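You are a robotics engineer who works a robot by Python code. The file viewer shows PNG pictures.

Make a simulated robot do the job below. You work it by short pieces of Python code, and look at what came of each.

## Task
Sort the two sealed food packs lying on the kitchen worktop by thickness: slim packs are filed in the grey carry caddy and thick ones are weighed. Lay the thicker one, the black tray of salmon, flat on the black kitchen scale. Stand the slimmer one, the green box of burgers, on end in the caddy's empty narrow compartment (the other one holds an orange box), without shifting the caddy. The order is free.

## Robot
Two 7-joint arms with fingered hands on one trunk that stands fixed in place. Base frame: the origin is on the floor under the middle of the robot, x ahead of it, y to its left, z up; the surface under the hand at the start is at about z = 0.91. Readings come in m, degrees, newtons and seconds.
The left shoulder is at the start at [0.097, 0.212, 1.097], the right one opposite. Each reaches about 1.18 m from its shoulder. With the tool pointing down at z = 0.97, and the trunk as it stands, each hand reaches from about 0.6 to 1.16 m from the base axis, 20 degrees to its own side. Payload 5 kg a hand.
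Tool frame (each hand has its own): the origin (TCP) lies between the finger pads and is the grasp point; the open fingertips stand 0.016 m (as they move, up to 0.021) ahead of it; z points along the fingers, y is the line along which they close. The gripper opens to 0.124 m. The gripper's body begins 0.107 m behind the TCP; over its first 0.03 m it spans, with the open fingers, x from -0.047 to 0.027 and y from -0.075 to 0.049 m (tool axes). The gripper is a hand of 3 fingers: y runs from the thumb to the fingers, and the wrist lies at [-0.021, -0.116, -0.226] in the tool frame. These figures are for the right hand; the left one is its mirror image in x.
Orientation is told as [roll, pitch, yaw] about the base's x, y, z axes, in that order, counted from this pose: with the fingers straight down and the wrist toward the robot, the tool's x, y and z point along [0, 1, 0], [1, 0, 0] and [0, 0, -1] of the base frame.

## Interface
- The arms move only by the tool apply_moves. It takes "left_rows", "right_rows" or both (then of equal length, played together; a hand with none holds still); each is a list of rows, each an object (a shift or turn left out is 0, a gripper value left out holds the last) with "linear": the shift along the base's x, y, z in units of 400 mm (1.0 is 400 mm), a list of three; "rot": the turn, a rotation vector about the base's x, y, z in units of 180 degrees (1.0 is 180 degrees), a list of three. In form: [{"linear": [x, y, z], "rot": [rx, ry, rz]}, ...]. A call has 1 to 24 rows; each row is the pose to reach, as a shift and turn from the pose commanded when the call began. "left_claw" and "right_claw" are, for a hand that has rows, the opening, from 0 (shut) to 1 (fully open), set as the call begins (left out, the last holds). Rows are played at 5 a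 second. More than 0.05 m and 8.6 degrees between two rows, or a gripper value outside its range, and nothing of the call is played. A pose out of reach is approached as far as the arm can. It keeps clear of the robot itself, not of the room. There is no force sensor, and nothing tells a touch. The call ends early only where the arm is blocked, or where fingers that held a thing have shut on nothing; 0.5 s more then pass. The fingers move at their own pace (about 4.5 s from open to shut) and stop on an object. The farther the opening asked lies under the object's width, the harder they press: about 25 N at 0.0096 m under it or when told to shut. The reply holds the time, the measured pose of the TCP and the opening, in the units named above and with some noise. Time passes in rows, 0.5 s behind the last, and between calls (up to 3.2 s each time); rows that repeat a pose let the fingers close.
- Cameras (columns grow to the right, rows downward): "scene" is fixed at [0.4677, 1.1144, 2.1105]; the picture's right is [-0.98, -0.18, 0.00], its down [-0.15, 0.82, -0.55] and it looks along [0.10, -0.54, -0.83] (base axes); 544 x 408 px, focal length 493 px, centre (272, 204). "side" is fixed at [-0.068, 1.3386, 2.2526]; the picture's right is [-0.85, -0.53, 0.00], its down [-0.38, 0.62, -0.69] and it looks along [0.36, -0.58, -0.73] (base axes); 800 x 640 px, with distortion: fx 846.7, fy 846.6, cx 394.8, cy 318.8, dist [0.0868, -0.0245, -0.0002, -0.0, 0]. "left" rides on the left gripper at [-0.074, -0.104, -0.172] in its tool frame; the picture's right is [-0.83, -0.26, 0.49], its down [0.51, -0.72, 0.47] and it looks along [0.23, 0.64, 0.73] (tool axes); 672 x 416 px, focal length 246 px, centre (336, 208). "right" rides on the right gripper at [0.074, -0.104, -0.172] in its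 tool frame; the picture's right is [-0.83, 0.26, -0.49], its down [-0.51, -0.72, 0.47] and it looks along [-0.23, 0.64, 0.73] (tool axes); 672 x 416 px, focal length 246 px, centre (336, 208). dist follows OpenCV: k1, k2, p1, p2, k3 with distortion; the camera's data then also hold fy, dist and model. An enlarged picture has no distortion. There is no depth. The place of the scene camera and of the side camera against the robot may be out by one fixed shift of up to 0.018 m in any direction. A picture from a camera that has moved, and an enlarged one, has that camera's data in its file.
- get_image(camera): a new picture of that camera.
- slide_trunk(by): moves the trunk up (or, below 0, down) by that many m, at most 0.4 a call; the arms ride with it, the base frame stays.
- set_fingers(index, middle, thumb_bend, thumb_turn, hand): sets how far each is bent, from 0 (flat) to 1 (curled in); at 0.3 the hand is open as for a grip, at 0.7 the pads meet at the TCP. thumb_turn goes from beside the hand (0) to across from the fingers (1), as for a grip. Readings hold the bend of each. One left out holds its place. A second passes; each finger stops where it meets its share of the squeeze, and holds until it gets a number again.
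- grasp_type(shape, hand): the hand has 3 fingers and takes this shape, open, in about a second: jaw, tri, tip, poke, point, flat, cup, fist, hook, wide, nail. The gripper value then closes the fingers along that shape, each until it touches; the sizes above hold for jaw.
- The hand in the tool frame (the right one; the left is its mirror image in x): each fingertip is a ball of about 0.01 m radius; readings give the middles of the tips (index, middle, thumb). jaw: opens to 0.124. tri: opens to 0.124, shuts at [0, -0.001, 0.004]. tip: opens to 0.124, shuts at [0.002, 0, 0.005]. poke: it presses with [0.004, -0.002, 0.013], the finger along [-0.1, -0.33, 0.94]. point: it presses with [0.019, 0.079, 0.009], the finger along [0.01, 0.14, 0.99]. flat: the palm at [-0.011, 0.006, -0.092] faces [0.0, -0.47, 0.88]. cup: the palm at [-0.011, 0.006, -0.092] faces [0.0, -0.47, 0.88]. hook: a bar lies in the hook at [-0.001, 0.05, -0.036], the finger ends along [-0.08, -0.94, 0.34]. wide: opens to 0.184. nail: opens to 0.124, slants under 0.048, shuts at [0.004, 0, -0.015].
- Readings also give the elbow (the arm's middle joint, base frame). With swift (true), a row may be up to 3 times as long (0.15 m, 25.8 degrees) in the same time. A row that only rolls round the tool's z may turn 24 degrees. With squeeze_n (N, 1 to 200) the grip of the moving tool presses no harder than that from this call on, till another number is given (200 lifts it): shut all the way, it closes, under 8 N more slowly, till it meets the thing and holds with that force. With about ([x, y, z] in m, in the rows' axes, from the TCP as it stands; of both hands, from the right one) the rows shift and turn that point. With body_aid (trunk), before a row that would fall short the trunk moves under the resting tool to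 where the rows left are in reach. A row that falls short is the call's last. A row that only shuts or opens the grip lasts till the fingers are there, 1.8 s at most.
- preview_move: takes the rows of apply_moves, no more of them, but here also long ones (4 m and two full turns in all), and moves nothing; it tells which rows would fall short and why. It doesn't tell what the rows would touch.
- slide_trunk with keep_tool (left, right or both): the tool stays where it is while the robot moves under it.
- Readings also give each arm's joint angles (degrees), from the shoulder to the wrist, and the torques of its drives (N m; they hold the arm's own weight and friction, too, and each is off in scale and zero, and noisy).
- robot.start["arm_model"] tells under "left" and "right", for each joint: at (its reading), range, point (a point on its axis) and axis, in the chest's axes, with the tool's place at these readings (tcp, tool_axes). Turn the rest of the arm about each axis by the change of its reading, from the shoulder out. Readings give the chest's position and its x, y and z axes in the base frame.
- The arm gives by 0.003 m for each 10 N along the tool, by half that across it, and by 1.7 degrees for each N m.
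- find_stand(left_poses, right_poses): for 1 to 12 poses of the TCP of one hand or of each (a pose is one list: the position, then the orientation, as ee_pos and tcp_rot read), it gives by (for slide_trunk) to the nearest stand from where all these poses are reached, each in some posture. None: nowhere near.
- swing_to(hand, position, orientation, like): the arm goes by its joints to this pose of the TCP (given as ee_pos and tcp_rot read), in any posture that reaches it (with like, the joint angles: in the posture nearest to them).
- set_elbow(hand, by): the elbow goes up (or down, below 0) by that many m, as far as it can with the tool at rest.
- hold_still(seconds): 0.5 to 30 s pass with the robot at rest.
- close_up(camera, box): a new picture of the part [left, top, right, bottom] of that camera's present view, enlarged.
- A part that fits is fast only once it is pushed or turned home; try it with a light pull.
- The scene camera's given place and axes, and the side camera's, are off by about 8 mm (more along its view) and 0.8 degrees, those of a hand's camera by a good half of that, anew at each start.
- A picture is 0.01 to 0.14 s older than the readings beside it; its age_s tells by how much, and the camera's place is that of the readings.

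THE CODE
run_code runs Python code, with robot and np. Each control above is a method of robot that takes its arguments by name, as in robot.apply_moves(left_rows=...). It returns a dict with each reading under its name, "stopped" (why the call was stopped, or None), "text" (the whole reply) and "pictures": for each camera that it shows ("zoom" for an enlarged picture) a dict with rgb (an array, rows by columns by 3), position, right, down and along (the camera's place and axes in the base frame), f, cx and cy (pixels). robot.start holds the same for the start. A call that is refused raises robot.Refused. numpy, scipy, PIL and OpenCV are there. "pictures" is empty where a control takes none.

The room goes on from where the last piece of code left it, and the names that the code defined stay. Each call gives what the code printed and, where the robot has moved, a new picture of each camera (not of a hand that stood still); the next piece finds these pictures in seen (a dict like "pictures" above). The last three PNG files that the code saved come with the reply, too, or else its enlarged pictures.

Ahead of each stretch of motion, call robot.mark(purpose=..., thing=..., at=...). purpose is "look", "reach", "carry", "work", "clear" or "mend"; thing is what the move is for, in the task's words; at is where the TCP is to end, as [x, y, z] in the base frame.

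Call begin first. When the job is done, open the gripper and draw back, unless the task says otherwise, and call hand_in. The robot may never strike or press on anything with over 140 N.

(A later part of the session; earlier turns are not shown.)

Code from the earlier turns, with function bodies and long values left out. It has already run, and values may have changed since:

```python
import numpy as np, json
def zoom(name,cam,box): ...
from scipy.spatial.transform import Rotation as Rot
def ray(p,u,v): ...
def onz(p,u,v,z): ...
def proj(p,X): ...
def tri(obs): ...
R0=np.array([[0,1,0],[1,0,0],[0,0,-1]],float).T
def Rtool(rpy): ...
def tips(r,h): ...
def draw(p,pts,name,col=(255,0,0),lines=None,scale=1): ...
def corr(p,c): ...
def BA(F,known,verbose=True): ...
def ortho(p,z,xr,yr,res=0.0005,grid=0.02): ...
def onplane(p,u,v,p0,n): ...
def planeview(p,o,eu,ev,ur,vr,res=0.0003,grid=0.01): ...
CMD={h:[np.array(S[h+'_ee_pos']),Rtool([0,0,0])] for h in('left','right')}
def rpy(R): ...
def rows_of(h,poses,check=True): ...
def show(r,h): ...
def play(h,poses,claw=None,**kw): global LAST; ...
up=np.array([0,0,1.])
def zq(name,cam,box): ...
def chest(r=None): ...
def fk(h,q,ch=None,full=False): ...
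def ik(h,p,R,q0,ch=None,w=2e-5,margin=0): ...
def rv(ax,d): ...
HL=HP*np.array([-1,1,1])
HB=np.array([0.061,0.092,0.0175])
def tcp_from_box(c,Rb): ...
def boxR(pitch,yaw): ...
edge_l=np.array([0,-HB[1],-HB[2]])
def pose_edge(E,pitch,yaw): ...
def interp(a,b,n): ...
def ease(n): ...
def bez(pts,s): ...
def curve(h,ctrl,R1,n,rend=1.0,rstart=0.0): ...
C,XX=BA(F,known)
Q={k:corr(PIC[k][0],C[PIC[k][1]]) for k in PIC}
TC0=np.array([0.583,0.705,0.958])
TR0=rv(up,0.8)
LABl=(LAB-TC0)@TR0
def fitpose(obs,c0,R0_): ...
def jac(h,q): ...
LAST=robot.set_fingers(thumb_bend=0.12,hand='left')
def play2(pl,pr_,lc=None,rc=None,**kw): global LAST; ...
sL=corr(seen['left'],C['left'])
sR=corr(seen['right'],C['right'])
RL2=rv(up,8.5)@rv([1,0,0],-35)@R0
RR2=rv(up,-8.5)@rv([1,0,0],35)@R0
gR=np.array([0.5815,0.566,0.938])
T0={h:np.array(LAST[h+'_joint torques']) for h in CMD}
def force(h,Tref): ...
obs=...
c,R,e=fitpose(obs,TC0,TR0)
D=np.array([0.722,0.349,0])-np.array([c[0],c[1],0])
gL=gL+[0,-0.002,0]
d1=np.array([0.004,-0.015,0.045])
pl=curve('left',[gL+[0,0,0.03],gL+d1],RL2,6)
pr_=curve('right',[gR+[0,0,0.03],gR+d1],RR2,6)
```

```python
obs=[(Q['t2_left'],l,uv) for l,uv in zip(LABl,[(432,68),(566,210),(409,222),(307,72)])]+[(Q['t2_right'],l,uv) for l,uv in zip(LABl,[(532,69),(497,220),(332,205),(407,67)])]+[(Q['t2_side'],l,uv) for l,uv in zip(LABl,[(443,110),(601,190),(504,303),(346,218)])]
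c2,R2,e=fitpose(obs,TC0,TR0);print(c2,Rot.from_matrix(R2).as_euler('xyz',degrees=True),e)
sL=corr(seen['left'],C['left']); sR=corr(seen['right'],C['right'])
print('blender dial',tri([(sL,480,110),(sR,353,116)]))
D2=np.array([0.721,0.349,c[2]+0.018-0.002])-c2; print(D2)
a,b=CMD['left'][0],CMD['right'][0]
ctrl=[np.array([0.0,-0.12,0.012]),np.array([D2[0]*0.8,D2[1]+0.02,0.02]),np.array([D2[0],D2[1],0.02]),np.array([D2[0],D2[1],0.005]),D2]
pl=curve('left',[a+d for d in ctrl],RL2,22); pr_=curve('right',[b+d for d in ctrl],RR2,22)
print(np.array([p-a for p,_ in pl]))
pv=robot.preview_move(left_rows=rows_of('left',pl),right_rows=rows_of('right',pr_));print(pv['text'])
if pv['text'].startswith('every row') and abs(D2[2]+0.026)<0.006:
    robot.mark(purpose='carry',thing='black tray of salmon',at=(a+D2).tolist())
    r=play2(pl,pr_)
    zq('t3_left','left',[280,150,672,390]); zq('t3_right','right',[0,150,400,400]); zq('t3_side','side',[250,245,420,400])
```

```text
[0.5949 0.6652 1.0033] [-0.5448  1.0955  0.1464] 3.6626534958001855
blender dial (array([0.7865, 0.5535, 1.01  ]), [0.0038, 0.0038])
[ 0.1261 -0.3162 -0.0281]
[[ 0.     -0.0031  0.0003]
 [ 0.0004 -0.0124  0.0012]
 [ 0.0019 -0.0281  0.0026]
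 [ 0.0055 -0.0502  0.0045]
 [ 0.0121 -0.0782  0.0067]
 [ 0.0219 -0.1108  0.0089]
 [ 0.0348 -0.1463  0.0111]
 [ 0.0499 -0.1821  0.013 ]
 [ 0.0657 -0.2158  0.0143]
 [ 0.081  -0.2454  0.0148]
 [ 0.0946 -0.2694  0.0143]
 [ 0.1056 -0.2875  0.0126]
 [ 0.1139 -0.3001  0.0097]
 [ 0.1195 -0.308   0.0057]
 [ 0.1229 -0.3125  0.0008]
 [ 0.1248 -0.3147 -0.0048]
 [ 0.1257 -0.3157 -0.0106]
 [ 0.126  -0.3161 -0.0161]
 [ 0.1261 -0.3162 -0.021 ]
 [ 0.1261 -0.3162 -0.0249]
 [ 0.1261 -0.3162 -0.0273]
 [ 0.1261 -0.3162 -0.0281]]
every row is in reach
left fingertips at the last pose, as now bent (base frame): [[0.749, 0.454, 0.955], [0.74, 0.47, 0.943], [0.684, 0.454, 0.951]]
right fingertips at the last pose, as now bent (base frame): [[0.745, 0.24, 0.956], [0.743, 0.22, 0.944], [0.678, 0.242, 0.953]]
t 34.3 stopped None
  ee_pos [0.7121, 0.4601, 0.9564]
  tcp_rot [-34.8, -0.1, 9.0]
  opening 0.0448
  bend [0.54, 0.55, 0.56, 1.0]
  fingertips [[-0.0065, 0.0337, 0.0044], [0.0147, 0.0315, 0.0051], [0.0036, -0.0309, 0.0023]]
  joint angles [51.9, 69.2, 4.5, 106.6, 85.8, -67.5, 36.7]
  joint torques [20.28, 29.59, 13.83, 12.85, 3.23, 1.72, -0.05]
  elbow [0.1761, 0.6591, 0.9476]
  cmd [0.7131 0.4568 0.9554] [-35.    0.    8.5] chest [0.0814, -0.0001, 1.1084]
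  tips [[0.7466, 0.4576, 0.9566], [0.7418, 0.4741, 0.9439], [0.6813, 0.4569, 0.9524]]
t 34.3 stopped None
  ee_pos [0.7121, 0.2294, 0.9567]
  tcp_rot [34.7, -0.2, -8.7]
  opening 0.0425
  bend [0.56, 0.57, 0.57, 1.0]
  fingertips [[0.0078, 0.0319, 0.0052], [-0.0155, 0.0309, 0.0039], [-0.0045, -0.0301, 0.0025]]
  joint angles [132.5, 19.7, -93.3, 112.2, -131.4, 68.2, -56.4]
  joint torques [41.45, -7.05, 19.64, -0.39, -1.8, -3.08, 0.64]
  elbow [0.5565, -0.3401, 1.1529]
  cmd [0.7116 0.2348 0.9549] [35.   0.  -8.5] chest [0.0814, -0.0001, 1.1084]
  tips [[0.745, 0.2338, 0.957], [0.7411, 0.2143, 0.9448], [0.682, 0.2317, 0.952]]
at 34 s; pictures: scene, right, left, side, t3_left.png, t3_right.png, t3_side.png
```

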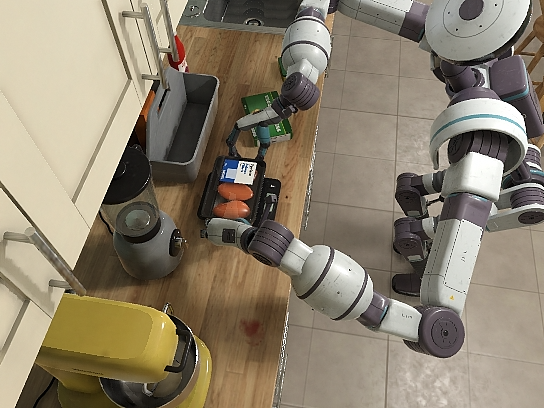

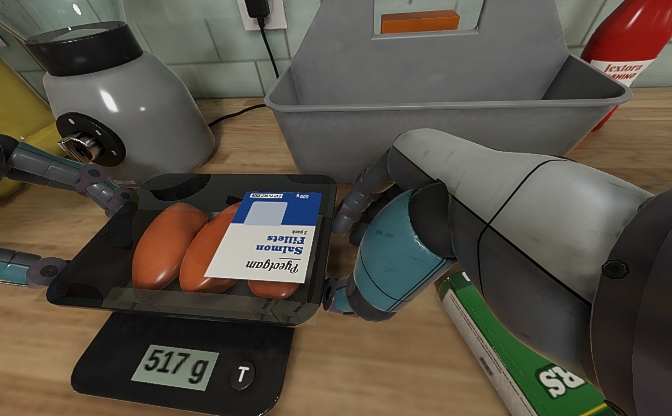

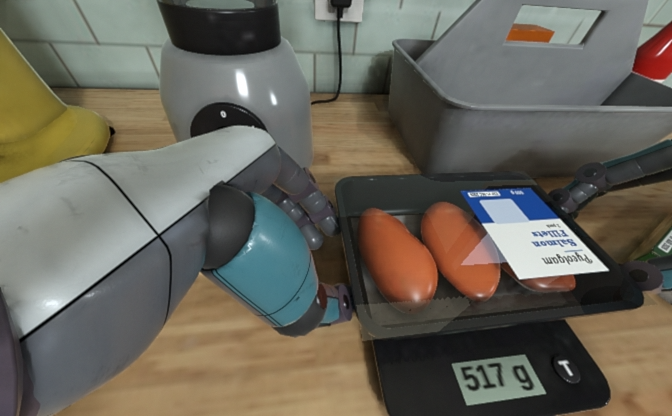

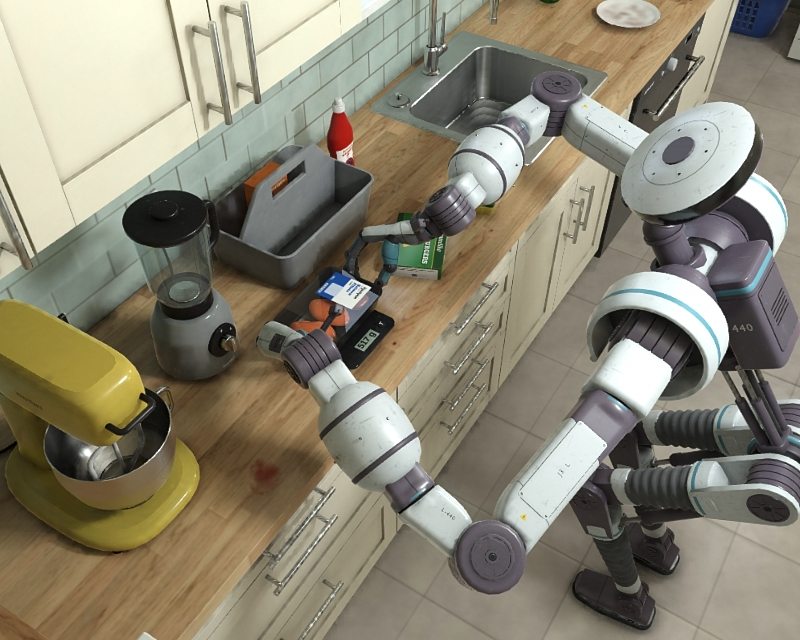

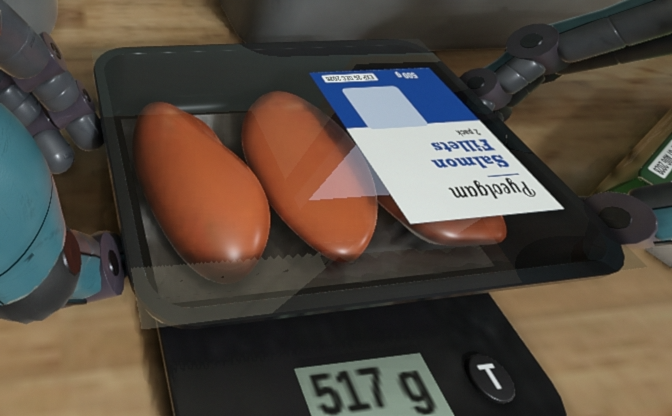

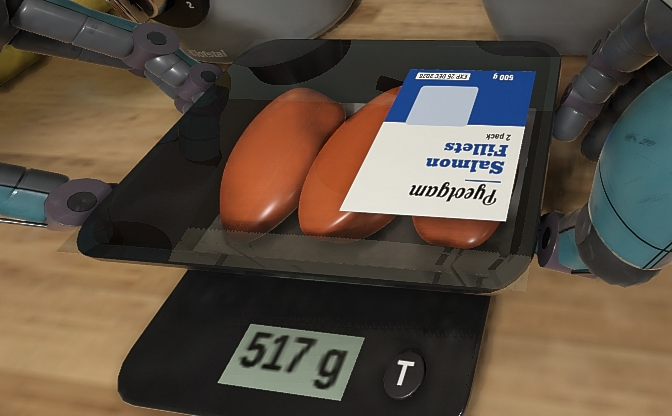

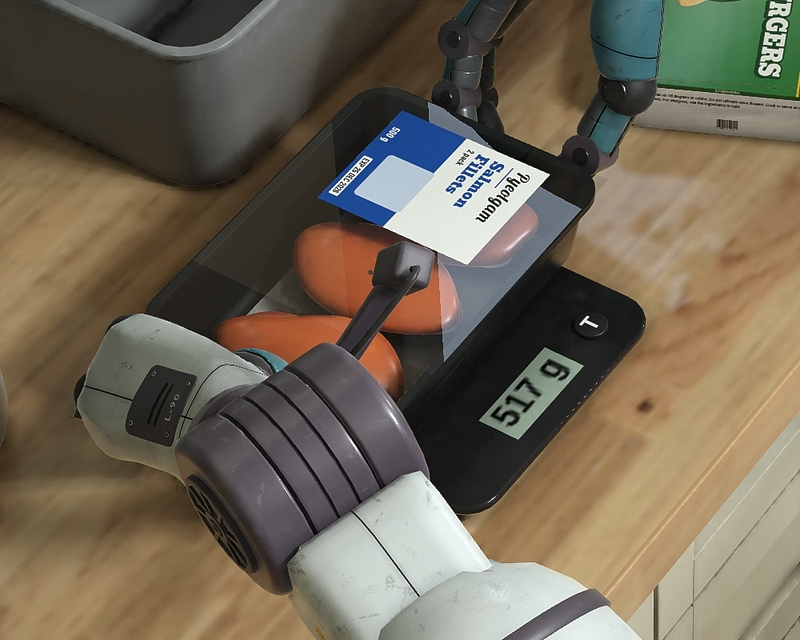

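```python
zq('d_scene','scene',[155,205,245,272]); zq('d_side','side',[195,305,305,390]); zq('stain_side','side',[225,440,305,505])
```

```text
at 34 s; pictures: d_scene.png, d_side.png, stain_side.png
```

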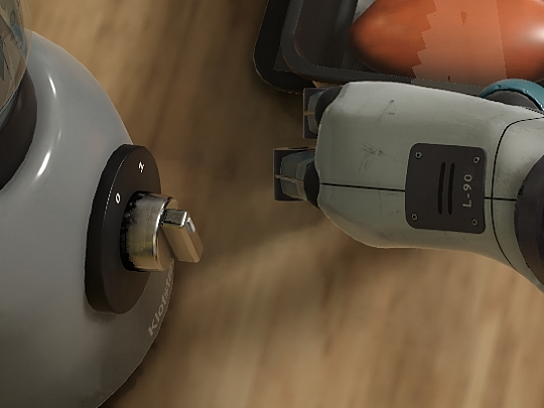

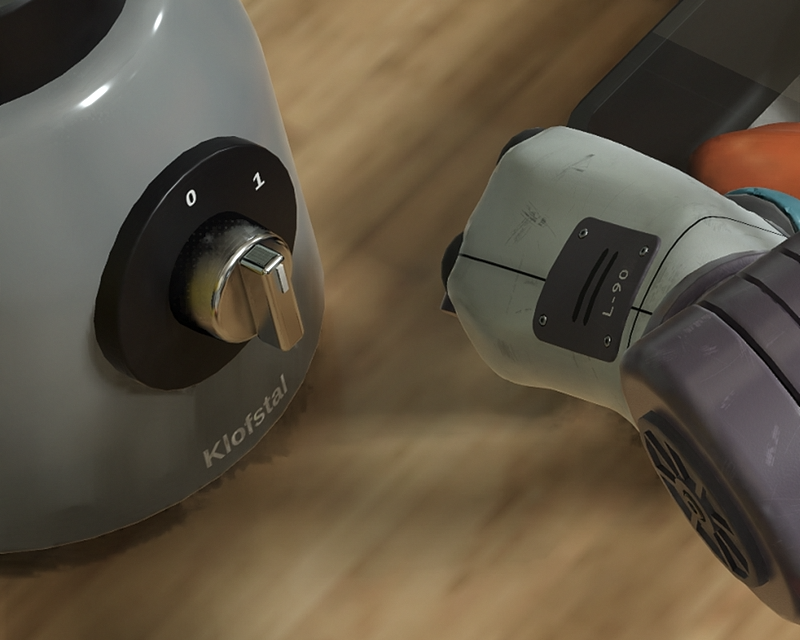

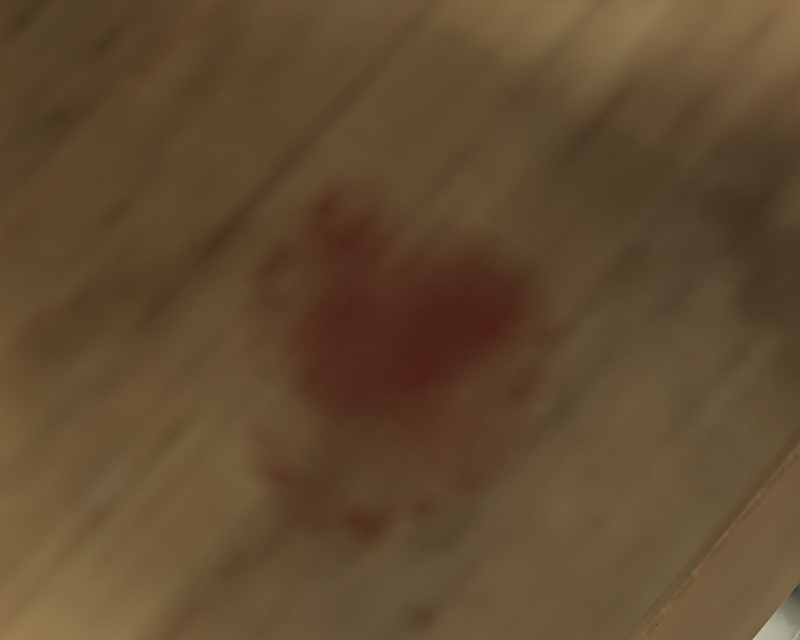

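```python
bc=np.array([0.6876,0.0311,0.9285]); angd=24.6; ang=np.radians(angd)
bw=np.array([np.cos(ang),np.sin(ang),0]); el_=np.array([-np.sin(ang),np.cos(ang),0]); Rb0=np.stack([bw,el_,up],1)
RgL0=rv(bw,-27)@Rtool([0,0,angd]); RgL=RgL0@rv([1,0,0],6.5)
tI=np.array([-0.009,0.101,-0.0195]);tM=np.array([0.0155,0.1013,-0.018]);tT=np.array([-0.001,-0.04,0.008])
pgL=bc+el_*0.043+bw*(0.0606+0.012)-RgL@(tI+tM)/2
pgL[2]+=0.924-(pgL+RgL@tM)[2]
print(pgL,rpy(RgL),[(pgL+RgL@t-bc)@Rb0 for t in(tI,tM,tT)])
hovB=pgL+bw*0.008+up*0.055
a,b=CMD['left'][0],CMD['right'][0]
robot.mark(purpose='clear',thing='black tray of salmon',at=(a+[-0.03,0.03,0.06]).tolist())
r=play2(curve('left',[a+[0,0.025,0],a+[-0.003,0.035,0.005],a+[-0.03,0.03,0.06]],RL2,7),curve('right',[b+[0,-0.025,0],b+[0,-0.035,0.005],b+[0,-0.05,0.06]],RR2,7))
park=np.array([0.72,-0.25,1.12]); Rpark=rv(up,20)@rv([1,0,0],30)@R0
pl=curve('left',[[0.63,0.46,1.10],[0.62,0.10,1.10],hovB],RgL,18)
pr_=curve('right',[[0.71,0.08,1.11],park],Rpark,12); pr_+= [pr_[-1]]*6
pv=robot.preview_move(left_rows=rows_of('left',pl),right_rows=rows_of('right',pr_));print(pv['text'])
if pv['text'].startswith('every row') and r['stopped'] is None:
    robot.mark(purpose='reach',thing='green box of burgers',at=pgL.tolist())
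    r=play2(pl,pr_,lc=1.0)
```

```text
[0.645  0.0521 0.9253] [-27.1497   5.789   21.639 ] [array([0.0725, 0.0324, 0.008 ]), array([ 0.0727,  0.0536, -0.0045]), array([-0.0707,  0.0344, -0.0058])]
t 36.2 stopped None
  ee_pos [0.682, 0.4855, 1.0152]
  tcp_rot [-34.9, 0.1, 8.3]
  opening 0.045
  bend [0.56, 0.55, 0.55, 1.0]
  fingertips [[-0.0096, 0.032, 0.0046], [0.0147, 0.0315, 0.0051], [0.0, -0.0332, 0.0035]]
  joint angles [49.1, 73.3, 12.4, 106.3, 92.0, -71.5, 35.6]
  joint torques [20.34, 38.03, 16.95, 4.99, 0.4, 1.39, -0.18]
  elbow [0.1611, 0.6718, 0.9782]
  cmd [0.6831 0.4868 1.0154] [-35.    0.    8.5] chest [0.0804, 0.0002, 1.1083]
  tips [[0.7152, 0.4797, 1.0169], [0.7118, 0.4991, 1.0026], [0.6494, 0.4787, 1.0124]]
t 36.2 stopped None
  ee_pos [0.7121, 0.1843, 1.0171]
  tcp_rot [34.9, -0.2, -8.7]
  opening 0.0462
  bend [0.56, 0.55, 0.55, 1.0]
  fingertips [[0.0076, 0.0318, 0.0045], [-0.0146, 0.0323, 0.0053], [0.0002, -0.0329, 0.0032]]
  joint angles [137.1, 25.5, -90.7, 115.0, -124.4, 68.0, -60.4]
  joint torques [39.95, 0.29, 16.57, -3.65, -1.2, -0.59, 0.22]
  elbow [0.535, -0.3834, 1.1858]
  cmd [0.7116 0.1848 1.0149] [35.   0.  -8.5] chest [0.0804, 0.0002, 1.1083]
  tips [[0.7449, 0.1882, 1.0179], [0.7427, 0.1706, 1.0045], [0.6799, 0.1912, 1.0145]]
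Traceback (most recent call last):
  File "code33", line 16, in <module>
    pv=robot.preview_move(left_rows=rows_of('left',pl),right_rows=rows_of('right',pr_));print(pv['text'])
                                    ~~~~~~~^^^^^^^^^^^
  File "code10", line 10, in rows_of
    assert np.linalg.norm(p-pp)<0.0499,('step',np.linalg.norm(p-pp))
           ^^^^^^^^^^^^^^^^^^^^^^^^^^^
AssertionError: ('step', np.float64(0.05103505207260473))
at 36 s; pictures: scene, right, left, side
```

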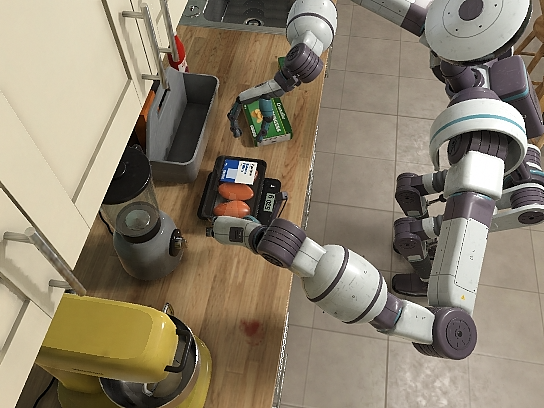

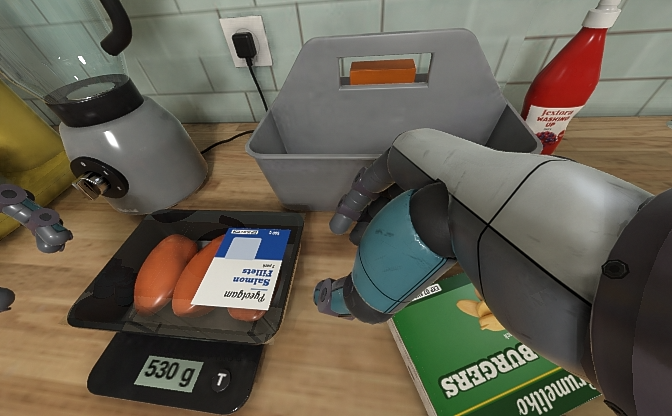

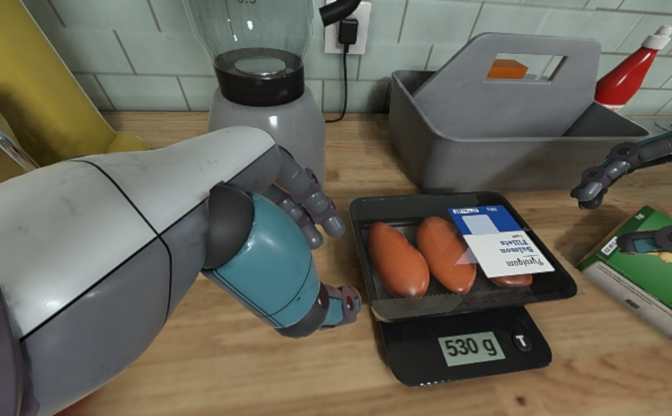

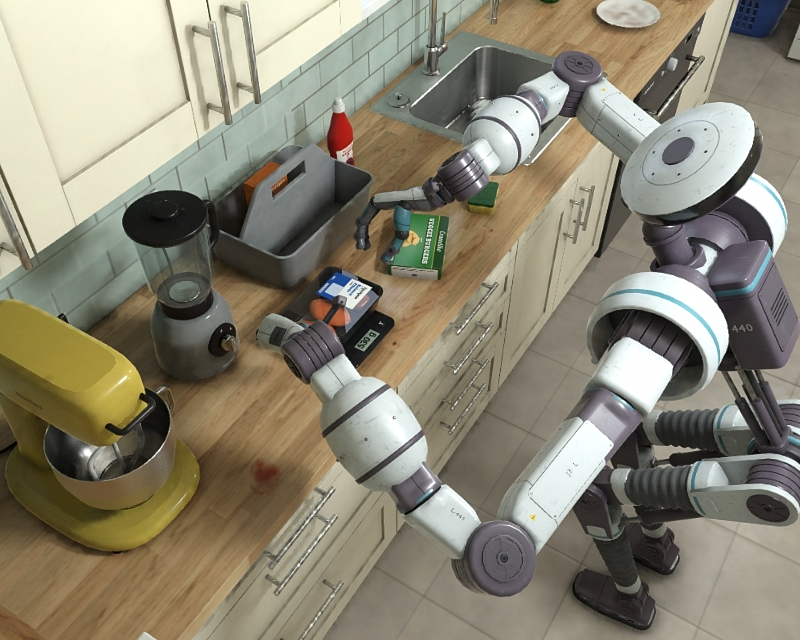

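```python
pl=curve('left',[[0.63,0.44,1.09],[0.62,0.12,1.09],hovB],RgL,20)
pr_=curve('right',[[0.71,0.04,1.11],park],Rpark,16); pr_+= [pr_[-1]]*4
pv=robot.preview_move(left_rows=rows_of('left',pl),right_rows=rows_of('right',pr_));print(pv['text'])
if pv['text'].startswith('every row'):
    robot.mark(purpose='reach',thing='green box of burgers',at=pgL.tolist())
    r=play2(pl,pr_,lc=1.0)
    zq('b1_left','left',[230,100,560,340]); zq('b1_scene','scene',[215,75,325,165])
```

```text
every row is in reach
left fingertips at the last pose, as now bent (base frame): [[0.684, 0.057, 0.977], [0.675, 0.076, 0.966], [0.621, 0.041, 0.981]]
right fingertips at the last pose, as now bent (base frame): [[0.747, -0.231, 1.121], [0.754, -0.249, 1.109], [0.689, -0.26, 1.118]]
t 40.5 stopped None
  ee_pos [0.6506, 0.0551, 0.9818]
  tcp_rot [-27.3, 5.8, 21.7]
  opening 0.1836
  bend [0.15, 0.16, 0.0, 1.0]
  fingertips [[-0.0098, 0.101, -0.02], [0.0163, 0.102, -0.0182], [-0.0001, -0.1031, -0.0193]]
  joint angles [100.5, 41.7, -48.5, 132.8, 53.5, -102.3, 102.6]
  joint torques [32.69, 4.38, 14.54, 2.97, -1.15, 0.8, -0.17]
  elbow [0.4482, 0.5133, 0.9591]
  cmd [0.6522 0.0554 0.9803] [-27.1497   5.789   21.639 ] chest [0.08, -0.0001, 1.1086]
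  tips [[0.7459, 0.0935, 0.9937], [0.7373, 0.1142, 0.9801], [0.5537, 0.026, 1.0093]]
t 40.5 stopped None
  ee_pos [0.7193, -0.251, 1.1217]
  tcp_rot [30.2, 0.2, 19.8]
  opening 0.0462
  bend [0.56, 0.55, 0.55, 1.0]
  fingertips [[0.0076, 0.0318, 0.0045], [-0.0155, 0.0328, 0.0053], [0.0002, -0.0329, 0.0032]]
  joint angles [137.0, 67.1, -78.5, 102.8, -68.0, 65.7, -152.0]
  joint torques [30.56, -5.41, 15.91, -2.11, 0.59, -1.46, 0.28]
  elbow [0.3106, -0.6403, 1.1462]
  cmd [ 0.72 -0.25  1.12] [30.  0. 20.] chest [0.08, -0.0001, 1.1086]
  tips [[0.7462, -0.2319, 1.1215], [0.7538, -0.25, 1.1092], [0.6877, -0.2605, 1.1191]]
at 41 s; pictures: scene, right, left, side, b1_left.png, b1_scene.png
```

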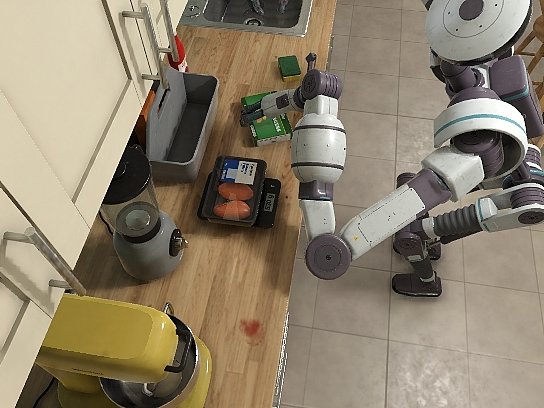

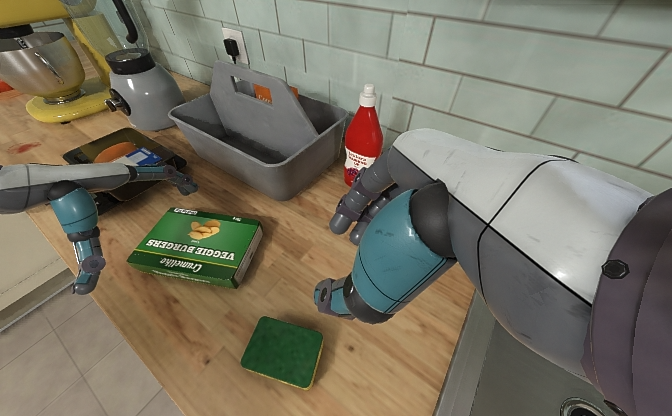

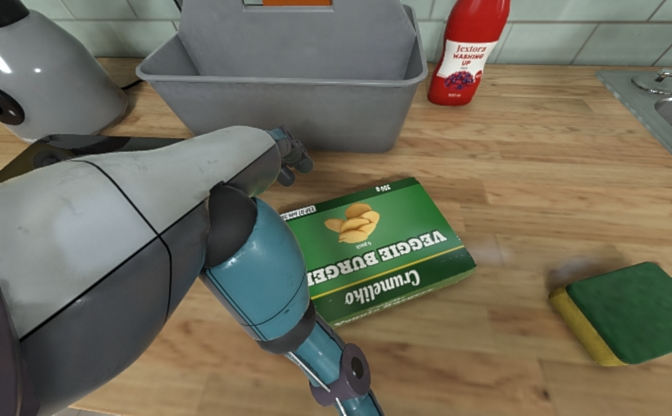

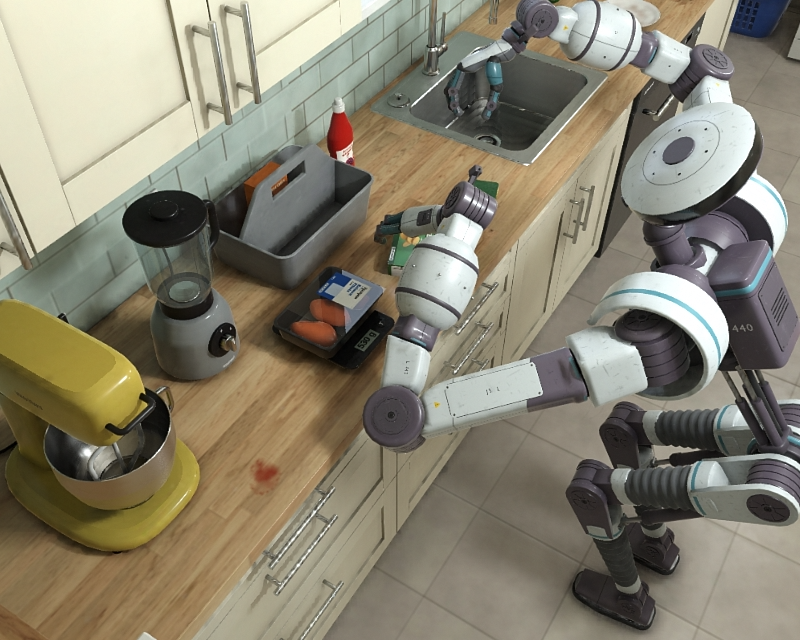

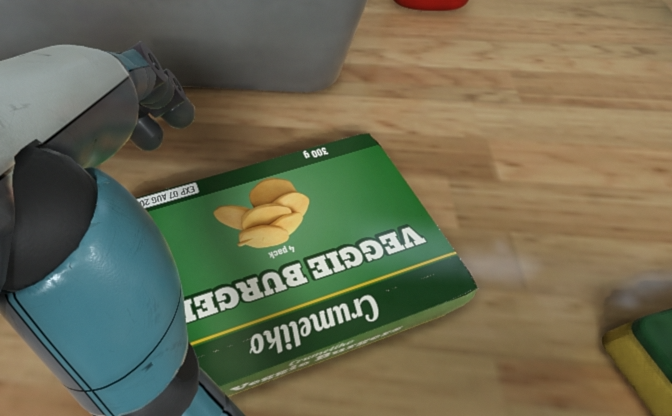

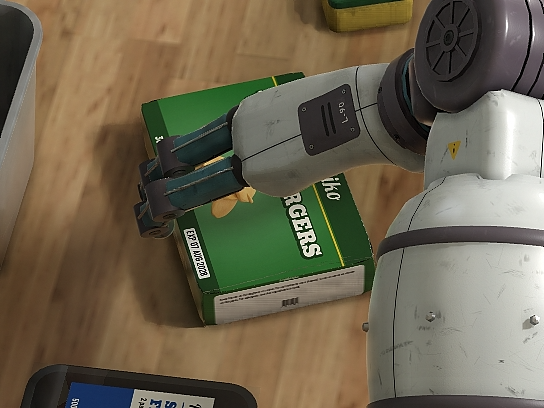

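```python
for n,uv in {'b1':(370,133),'b300':(315,153),'by1':(456,253)}.items(): print(n,onz(Q['b1_left'],*uv,0.946),XX[n])
print(onz(Q['b1_left'],477,286,0.946))
rel_p=Rb0.T@(pgL-bc); rel_R=Rb0.T@RgL
YAW=-(90+angd)
Gl=np.array([0,0.043,0]); G0=bc+Rb0@Gl
def pose_G(xy,edge_z,pitch,yaw):
    Rb=boxR(pitch,yaw); c_=np.array([xy[0],xy[1],0])-Rb@Gl; c_[2]=edge_z-(Rb@edge_l)[2]
    return tcp_from_box(c_,Rb)
def phase1(s): return pose_G(G0[:2]+np.array([0.03,0.02])*s**1.5,0.911+0.003*s+0.012*s**4,55*s,-55*s**1.3)
G1=G0[:2]+[0.03,0.02]
def phase2(s):
    p=bez([[*G1,0.926],[0.72,0.11,1.03],[0.76,0.16,1.075],[0.84,0.16,1.06],[0.903,0.16,1.05]],s); u=min(1,s/0.7); u=np.sin(u*np.pi/2)
    return pose_G(p[:2],p[2],55+35*u,-55+(YAW+55)*u)
def phase3(s): return pose_G([0.903,0.16],1.05-0.135*s,90,YAW)
for q in ([122,48,-78,133,65,-78,112],[135,48,-92,133,68,-68,112],[150,48,-110,133,70,-58,112]):
    q,e=ik('left',*CMD['left'],np.array(q,float)); print('start',np.round(q),fk('left',q,full=True)[2][3])
    for ph in(phase1,phase2,phase3):
        for s in np.linspace(0,1,9):
            p,R_=ph(s); q,e=ik('left',p,R_,q); pts=fk('left',q,full=True)[2]
            if s in(0.5,1.0) or (s==0 and ph is phase1): print('  ',p,np.round(q),round(e,4),'el',pts[3],'wr',pts[5],'cam',p+R_@HL[3])
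```

```text
b1 [ 0.7817 -0.0283  0.946 ] [ 0.781  -0.0273  0.9464]
b300 [0.7603 0.0098 0.946 ] [0.7594 0.0096 0.9463]
by1 [ 0.6929 -0.0701  0.946 ] [ 0.6921 -0.0696  0.9457]
[ 0.6737 -0.0777  0.946 ]
start [126.  51. -78. 133.  62. -84. 113.] [0.4259 0.5601 1.1068]
   [0.645  0.0521 0.9253] [122.  51. -81. 134.  55. -82. 116.] 0.0 el [0.4238 0.5618 1.0791] wr [0.5109 0.1301 1.127 ] cam [0.5616 0.0326 1.1217]
   [0.6505 0.0721 0.9854] [134.  43. -82. 124.  72. -94.  81.] 0.0 el [0.4634 0.5149 1.1556] wr [0.5603 0.0878 1.2228] cam [ 0.5697 -0.0067  1.1675]
   [0.6733 0.1046 1.0398] [142.  41. -86. 123.  68. -95.  41.] 0.0 el [0.4622 0.5014 1.2079] wr [0.5494 0.0701 1.2592] cam [0.5245 0.0167 1.1663]
   [0.7749 0.1733 1.1786] [143.  59. -81. 120.  70. -54. -30.] 0.0 el [0.3564 0.6052 1.1843] wr [0.5731 0.2424 1.3172] cam [0.5723 0.2367 1.2074]
   [0.9062 0.19   1.1788] [138.  53. -82. 100.  80. -43. -53.] 0.0 el [0.4019 0.5739 1.1715] wr [0.7045 0.2795 1.3055] cam [0.7098 0.2739 1.1958]
   [0.9062 0.19   1.1113] [134.  55. -84. 103.  74. -38. -50.] 0.0 el [0.396  0.5832 1.1441] wr [0.7045 0.2795 1.238 ] cam [0.7098 0.2739 1.1283]
   [0.9062 0.19   1.0438] [129.  56. -85. 105.  67. -34. -46.] 0.0 el [0.3921 0.5888 1.1161] wr [0.7045 0.2795 1.1705] cam [0.7098 0.2739 1.0608]
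start [139.  52. -92. 133.  64. -76. 117.] [0.4136 0.5638 1.1708]
   [0.645  0.0521 0.9253] [134.  51. -95. 134.  57. -75. 121.] 0.0 el [0.4194 0.5632 1.1439] wr [0.5109 0.1301 1.127 ] cam [0.5616 0.0326 1.1217]
   [0.6505 0.0721 0.9854] [145.  44. -95. 124.  76. -86.  83.] 0.0 el [0.4464 0.5159 1.2193] wr [0.5603 0.0878 1.2228] cam [ 0.5697 -0.0067  1.1675]
   [0.6733 0.1046 1.0398] [153.  41. -98. 123.  72. -87.  44.] 0.0 el [0.4406 0.4995 1.2665] wr [0.5494 0.0701 1.2592] cam [0.5245 0.0167 1.1663]
   [0.7749 0.1733 1.1786] [154.  60. -95. 120.  72. -48. -28.] 0.0 el [0.3372 0.606  1.2256] wr [0.5731 0.2424 1.3172] cam [0.5723 0.2367 1.2074]
   [0.9062 0.19   1.1788] [148.  53. -95. 100.  84. -36. -52.] 0.0 el [0.387  0.5747 1.2145] wr [0.7045 0.2795 1.3055] cam [0.7098 0.2739 1.1958]
   [0.9062 0.19   1.1113] [144.  55. -97. 103.  76. -32. -47.] 0.0 el [0.3858 0.5831 1.1882] wr [0.7045 0.2795 1.238 ] cam [0.7098 0.2739 1.1283]
   [0.9062 0.19   1.0438] [139.  56. -98. 105.  67. -28. -41.] 0.0 el [0.387  0.5882 1.1591] wr [0.7045 0.2795 1.1705] cam [0.7098 0.2739 1.0608]
start [ 154.   50. -109.  133.   66.  -67.  122.] [0.3964 0.5543 1.2475]
   [0.645  0.0521 0.9253] [ 149.   49. -112.  134.   58.  -66.  127.] 0.0 el [0.4114 0.5513 1.2215] wr [0.5109 0.1301 1.127 ] cam [0.5616 0.0326 1.1217]
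   [0.6505 0.0721 0.9854] [ 159.   41. -111.  124.   81.  -75.   85.] 0.0 el [0.4218 0.5021 1.2965] wr [0.5603 0.0878 1.2228] cam [ 0.5697 -0.0067  1.1675]
   [0.6733 0.1046 1.0398] [ 165.   38. -113.  123.   76.  -76.   47.] 0.0 el [0.4094 0.4827 1.3391] wr [0.5494 0.0701 1.2592] cam [0.5245 0.0167 1.1663]
   [0.7749 0.1733 1.1786] [ 168.   58. -111.  120.   73.  -41.  -24.] 0.0 el [0.3138 0.5994 1.2773] wr [0.5731 0.2424 1.3172] cam [0.5723 0.2367 1.2074]
   [0.9062 0.19   1.1788] [ 160.   52. -110.  100.   89.  -29.  -51.] 0.0 el [0.3702 0.5674 1.266 ] wr [0.7045 0.2795 1.3055] cam [0.7098 0.2739 1.1958]
   [0.9062 0.19   1.1113] [ 156.   53. -112.  103.   78.  -25.  -43.] 0.0 el [0.3744 0.5749 1.2413] wr [0.7045 0.2795 1.238 ] cam [0.7098 0.2739 1.1283]
   [0.9062 0.19   1.0438] [ 149.   54. -112.  105.   66.  -22.  -35.] 0.0 el [0.382 0.581 1.207] wr [0.7046 0.2795 1.1705] cam [0.7098 0.2739 1.0608]
at 41 s; pictures: none, as the robot has not moved
```

```python
robot.mark(purpose='reach',thing='green box of burgers',at=pgL.tolist())
LAST=robot.set_elbow(hand='left',by=0.15); show(LAST,'left')
if LAST['left_elbow'][2]>1.06:
    r=play('left',curve('left',[pgL+bw*0.009+up*0.005,pgL+bw*0.0015],RgL,6))
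    print((tips(LAST,'left')-bc)@Rb0)
    LAST=robot.set_fingers(thumb_bend=0.7,thumb_turn=1.0,hand='left'); show(LAST,'left')
    print((tips(LAST,'left')-bc)@Rb0)
    zq('b2_left','left',[230,100,600,400]); zq('b2_right','right',[60,170,280,310]); zq('b2_scene','scene',[215,75,325,165])
```

```text
t 42.2 stopped None
  ee_pos [0.6503, 0.0555, 0.9818]
  tcp_rot [-27.3, 5.7, 21.7]
  opening 0.1836
  bend [0.15, 0.16, 0.0, 1.0]
  fingertips [[-0.0098, 0.101, -0.02], [0.0163, 0.102, -0.0182], [-0.0001, -0.1031, -0.0193]]
  joint angles [126.3, 50.9, -78.2, 132.9, 61.5, -84.0, 114.0]
  joint torques [29.8, -1.58, 16.26, -0.16, -1.24, 0.52, -0.22]
  elbow [0.4246, 0.5613, 1.1085]
  cmd [0.6522 0.0554 0.9803] [-27.1497   5.789   21.639 ] chest [0.0794, 0.001, 1.1091]
t 43.8 stopped None
  ee_pos [0.646, 0.0512, 0.9245]
  tcp_rot [-27.3, 5.7, 21.7]
  opening 0.1836
  bend [0.14, 0.16, 0.0, 1.0]
  fingertips [[-0.009, 0.1021, -0.0198], [0.0163, 0.102, -0.0182], [-0.0001, -0.1031, -0.0193]]
  joint angles [122.0, 51.2, -81.2, 134.6, 54.8, -82.2, 116.4]
  joint torques [30.1, 0.65, 15.03, 1.24, -1.06, 0.39, -0.22]
  elbow [0.4222, 0.5617, 1.0814]
  cmd [0.6463 0.0527 0.9253] [-27.1497   5.789   21.639 ] chest [0.0812, 0.0004, 1.1067]
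[[ 0.0742  0.0314  0.0075]
 [ 0.0739  0.0532 -0.0055]
 [-0.1298  0.0494  0.0234]]
t 45.1 stopped None
  ee_pos [0.6444, 0.0518, 0.925]
  tcp_rot [-27.2, 6.1, 21.7]
  opening 0.1311
  bend [0.12, 0.15, 0.13, 1.0]
  fingertips [[-0.0088, 0.1047, -0.0218], [0.016, 0.1051, -0.0197], [0.0026, -0.0367, 0.0075]]
  joint angles [122.0, 51.2, -81.1, 134.5, 55.4, -82.1, 116.2]
  joint torques [29.6, 0.24, 16.22, 0.59, -1.78, 0.33, -0.29]
  elbow [0.4222, 0.5617, 1.0814]
  cmd [0.6463 0.0527 0.9253] [-27.1497   5.789   21.639 ] chest [0.0796, -0.001, 1.1074]
[[ 0.0759  0.0335  0.0087]
 [ 0.076   0.0547 -0.0045]
 [-0.068   0.0376 -0.0074]]
at 45 s; pictures: scene, left, side, b2_left.png, b2_right.png, b2_scene.png
```

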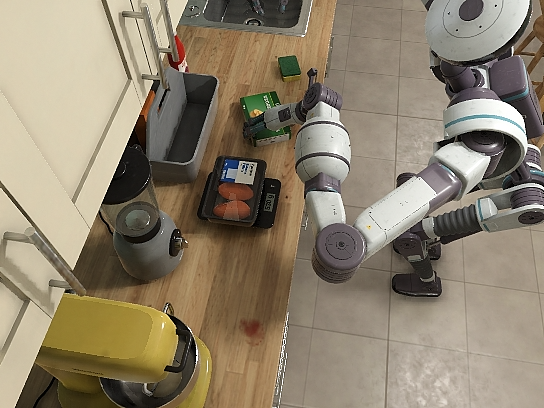

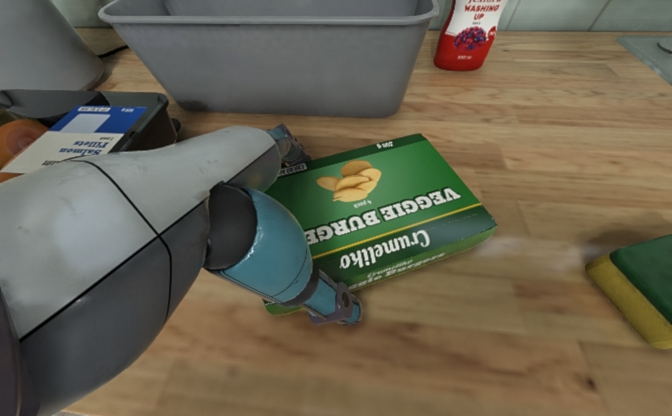

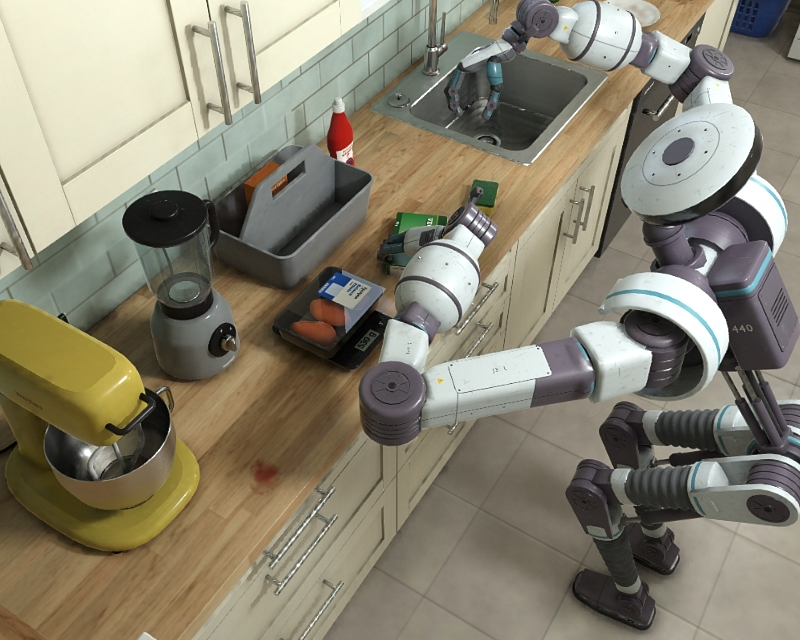

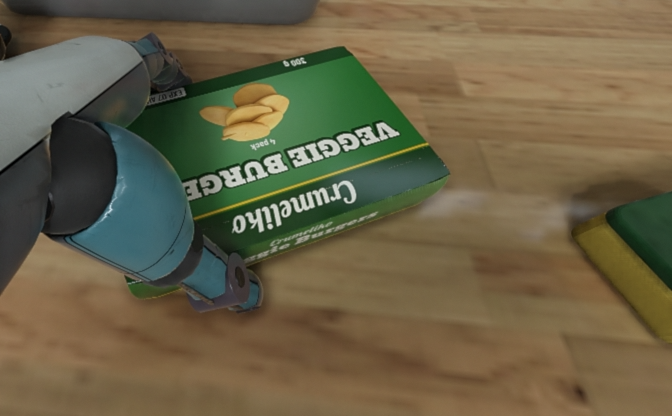

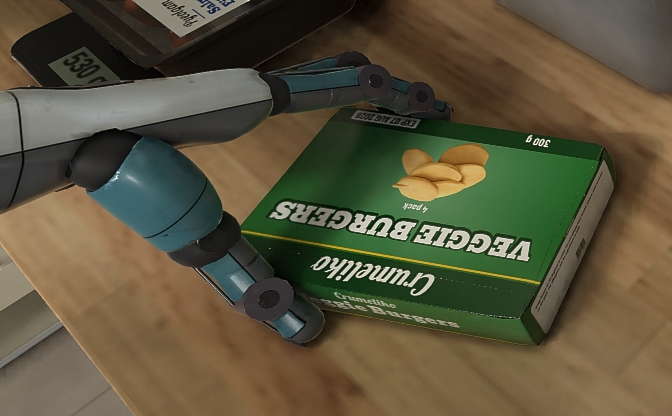

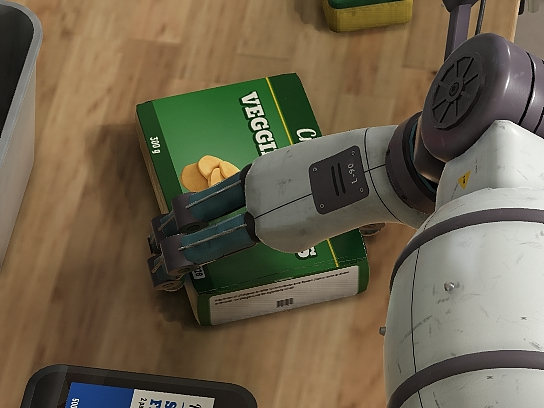

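```python
def bf(u,v): return (onz(Q['box_side'],u,v,0.946)-bc)@Rb0
BF={'300':bf(246,168),'y1':bf(540,112),'y2':bf(482,485),'exp':bf(203,379),'4p':bf(410,282),'c1':bf(251,88),'c4':bf(605,119),'c2':bf(173,451),'c3':bf(553,488)}
print(BF)
obs=[(Q['b2_left'],BF[k],uv) for k,uv in {'300':(295,62),'y1':(428,144),'c1':(343,46),'c4':(449,172),'4p':(263,143)}.items()]
obs+=[(Q['b2_right'],BF[k],uv) for k,uv in {'300':(537,141),'y1':(539,284),'y2':(241,231),'exp':(385,119),'4p':(417,206)}.items()]
obs+=[(Q['b2_scene'],BF[k],uv) for k,uv in {'300':(155,146),'y1':(267,77),'c1':(136,105)}.items()]
cb,Rb,e=fitpose(obs,bc,Rb0); print(cb,(cb-bc)@Rb0,Rot.from_matrix(Rb0.T@Rb).as_rotvec(degrees=True),e)
# keep the planned hand-to-box relation, shifted by what the box moved
off=CMD['left'][0]-pgL
shift=bw*((cb-bc)@bw)
rel_p=Rb0.T@(CMD['left'][0]-(bc+shift)); G0=bc+shift+Rb0@Gl; G1=G0[:2]+[0.03,0.02]
print(phase1(0)[0]-CMD['left'][0])
path=[phase1(s) for s in ease(18)]
pv=robot.preview_move(left_rows=rows_of('left',path+[phase2(0.3),phase2(0.6),phase2(1),phase3(1)],False));print(pv['text'])
if pv['text'].startswith('every row'):
    robot.mark(purpose='carry',thing='green box of burgers',at=phase3(1)[0].tolist())
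    r=play('left',path)
    zq('b3_left','left',[230,100,600,400]); zq('b3_right','right',[30,80,310,290]); zq('b3_scene','scene',[205,60,325,165])
```

```text
{'300': array([ 0.0563, -0.0494,  0.0175]), 'y1': array([-0.0379, -0.0928,  0.0175]), 'y2': array([-0.0385,  0.0936,  0.0175]), 'exp': array([0.0558, 0.0568, 0.0175]), '4p': array([-0.0047,  0.0001,  0.0175]), 'c1': array([ 0.0602, -0.0912,  0.0175]), 'c4': array([-0.06  , -0.0923,  0.0175]), 'c2': array([0.0604, 0.0921, 0.0175]), 'c3': array([-0.0609,  0.0918,  0.0175])}
[0.6921 0.0318 0.9264] [ 0.0044 -0.0012 -0.0021] [-1.3394 -0.6687  0.2965] 4.433450341797425
[ 0. -0.  0.]
every row is in reach
left fingertips at the last pose, as now bent (base frame): [[0.892, 0.085, 1.04], [0.905, 0.086, 1.062], [0.909, 0.23, 1.045]]
t 49.2 stopped None
  ee_pos [0.674, 0.1088, 1.0399]
  tcp_rot [28.0, 5.7, -27.1]
  opening 0.1192
  bend [0.14, 0.13, 0.1, 1.0]
  fingertips [[-0.0069, 0.1025, -0.0191], [0.0161, 0.1085, -0.0212], [-0.0031, -0.0294, 0.0079]]
  joint angles [141.9, 41.7, -86.1, 123.3, 67.7, -94.9, 41.1]
  joint torques [35.34, -3.84, 17.86, -2.57, -1.45, 0.36, 0.02]
  elbow [0.4633, 0.5028, 1.2068]
  cmd [0.6748 0.1079 1.0398] [ 28.1534   5.7364 -27.3382] chest [0.0809, 0.0, 1.11]
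at 49 s; pictures: scene, left, side, b3_left.png, b3_right.png, b3_scene.png
```

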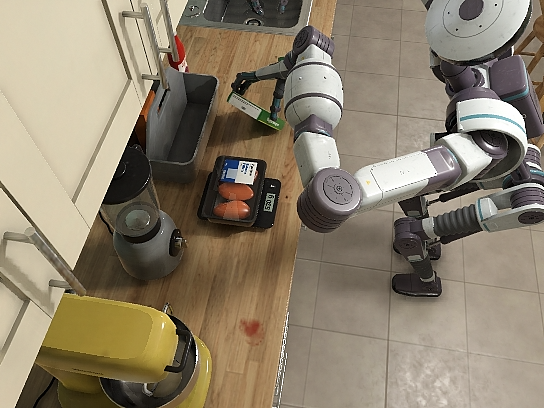

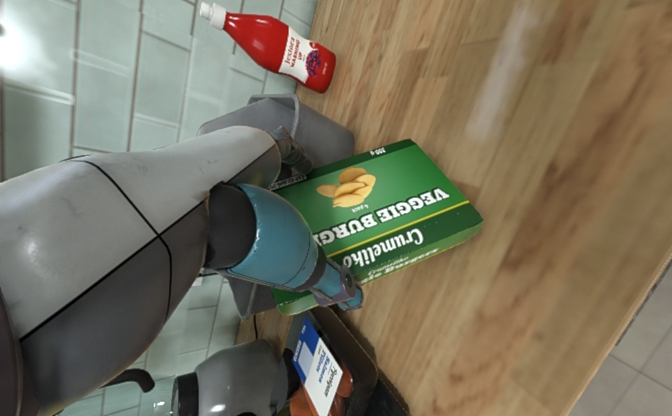

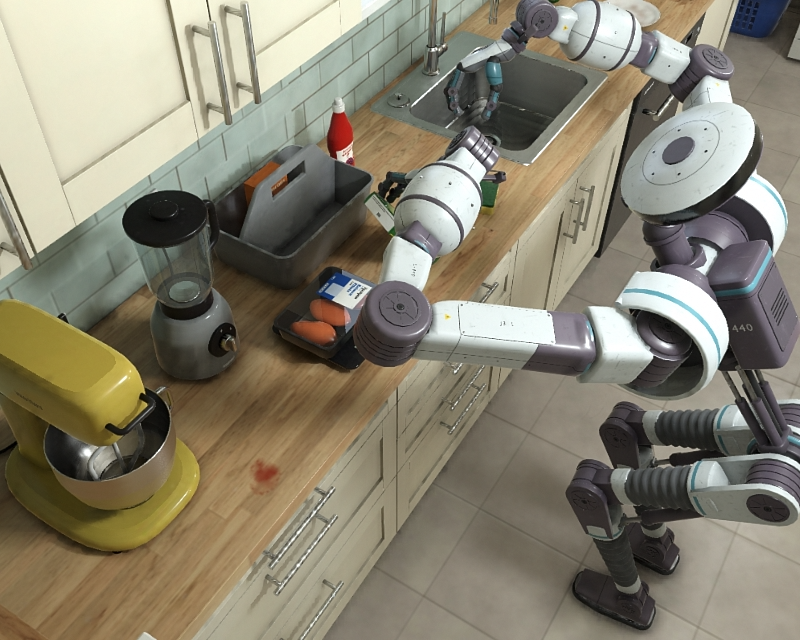

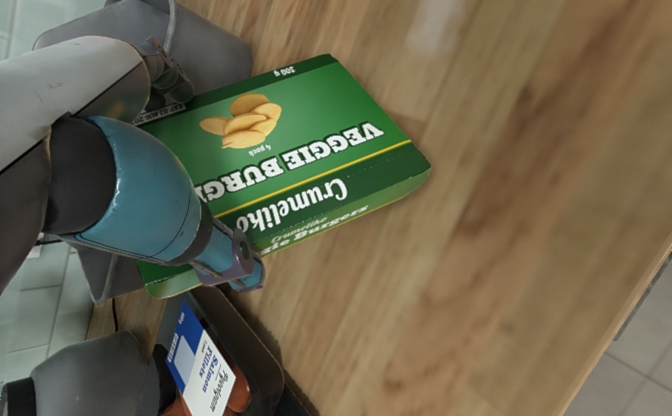

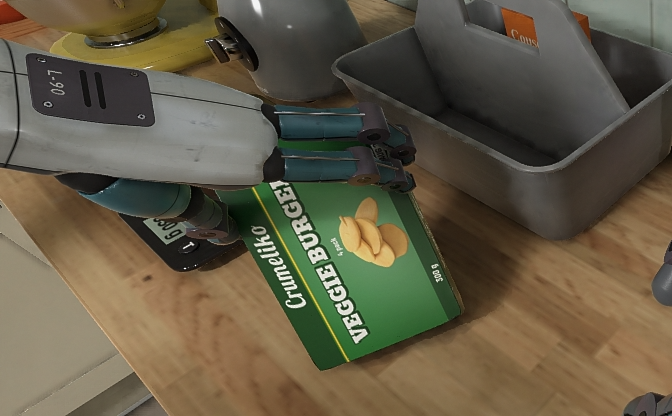

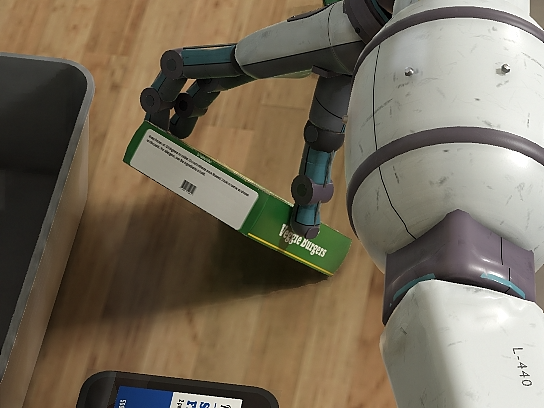

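```python
obs=[(Q['b3_left'],BF[k],uv) for k,uv in {'300':(285,71),'y1':(411,141),'c1':(329,53),'c4':(431,165),'4p':(259,149)}.items()]
obs+=[(Q['b3_right'],BF[k],uv) for k,uv in {'300':(438,273),'y1':(349,361),'c4':(319,370),'c1':(461,314),'4p':(338,250)}.items()]
cb,Rb,e=fitpose(obs,np.array([0.7,0.07,1.0]),boxR(55,-55)); print(cb,e,Rot.from_matrix(boxR(55,-55).T@Rb).as_rotvec(degrees=True))
print((tips(LAST,'left')-cb)@Rb)
cor=np.array([[sx,sy,sz] for sx in(-1,1) for sy in(-1,1) for sz in(-1,1)])*HB
print(cb+cor@Rb.T)
def boxlines(cb,Rb):
    W_=cb+cor@Rb.T; return [(W_[i],W_[j]) for i in range(8) for j in range(i) if bin(i^j).count('1')==1]
zq('b3_scene2','scene',[220,65,295,135]); draw(Q['b3_scene2'],tips(LAST,'left'),'o1',lines=boxlines(cb,Rb),scale=2)
zq('b3_right2','right',[160,115,230,190]); zq('b3_side','side',[355,160,425,245])
```

```text
[0.7059 0.0756 0.9982] 4.975676828689899 [-0.8789  0.2213  3.4122]
[[ 0.0618  0.0349  0.0238]
 [ 0.0692  0.0558  0.0149]
 [-0.0722  0.0406  0.0115]]
[[ 0.6368  0.0675  0.9107]
 [ 0.6226  0.043   0.9312]
 [ 0.6818  0.1659  1.0596]
 [ 0.6676  0.1414  1.0801]
 [ 0.7442  0.0098  0.9164]
 [ 0.7299 -0.0147  0.9369]
 [ 0.7892  0.1082  1.0652]
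 [ 0.775   0.0837  1.0857]]
at 49 s; pictures: o1.png, b3_right2.png, b3_side.png
```

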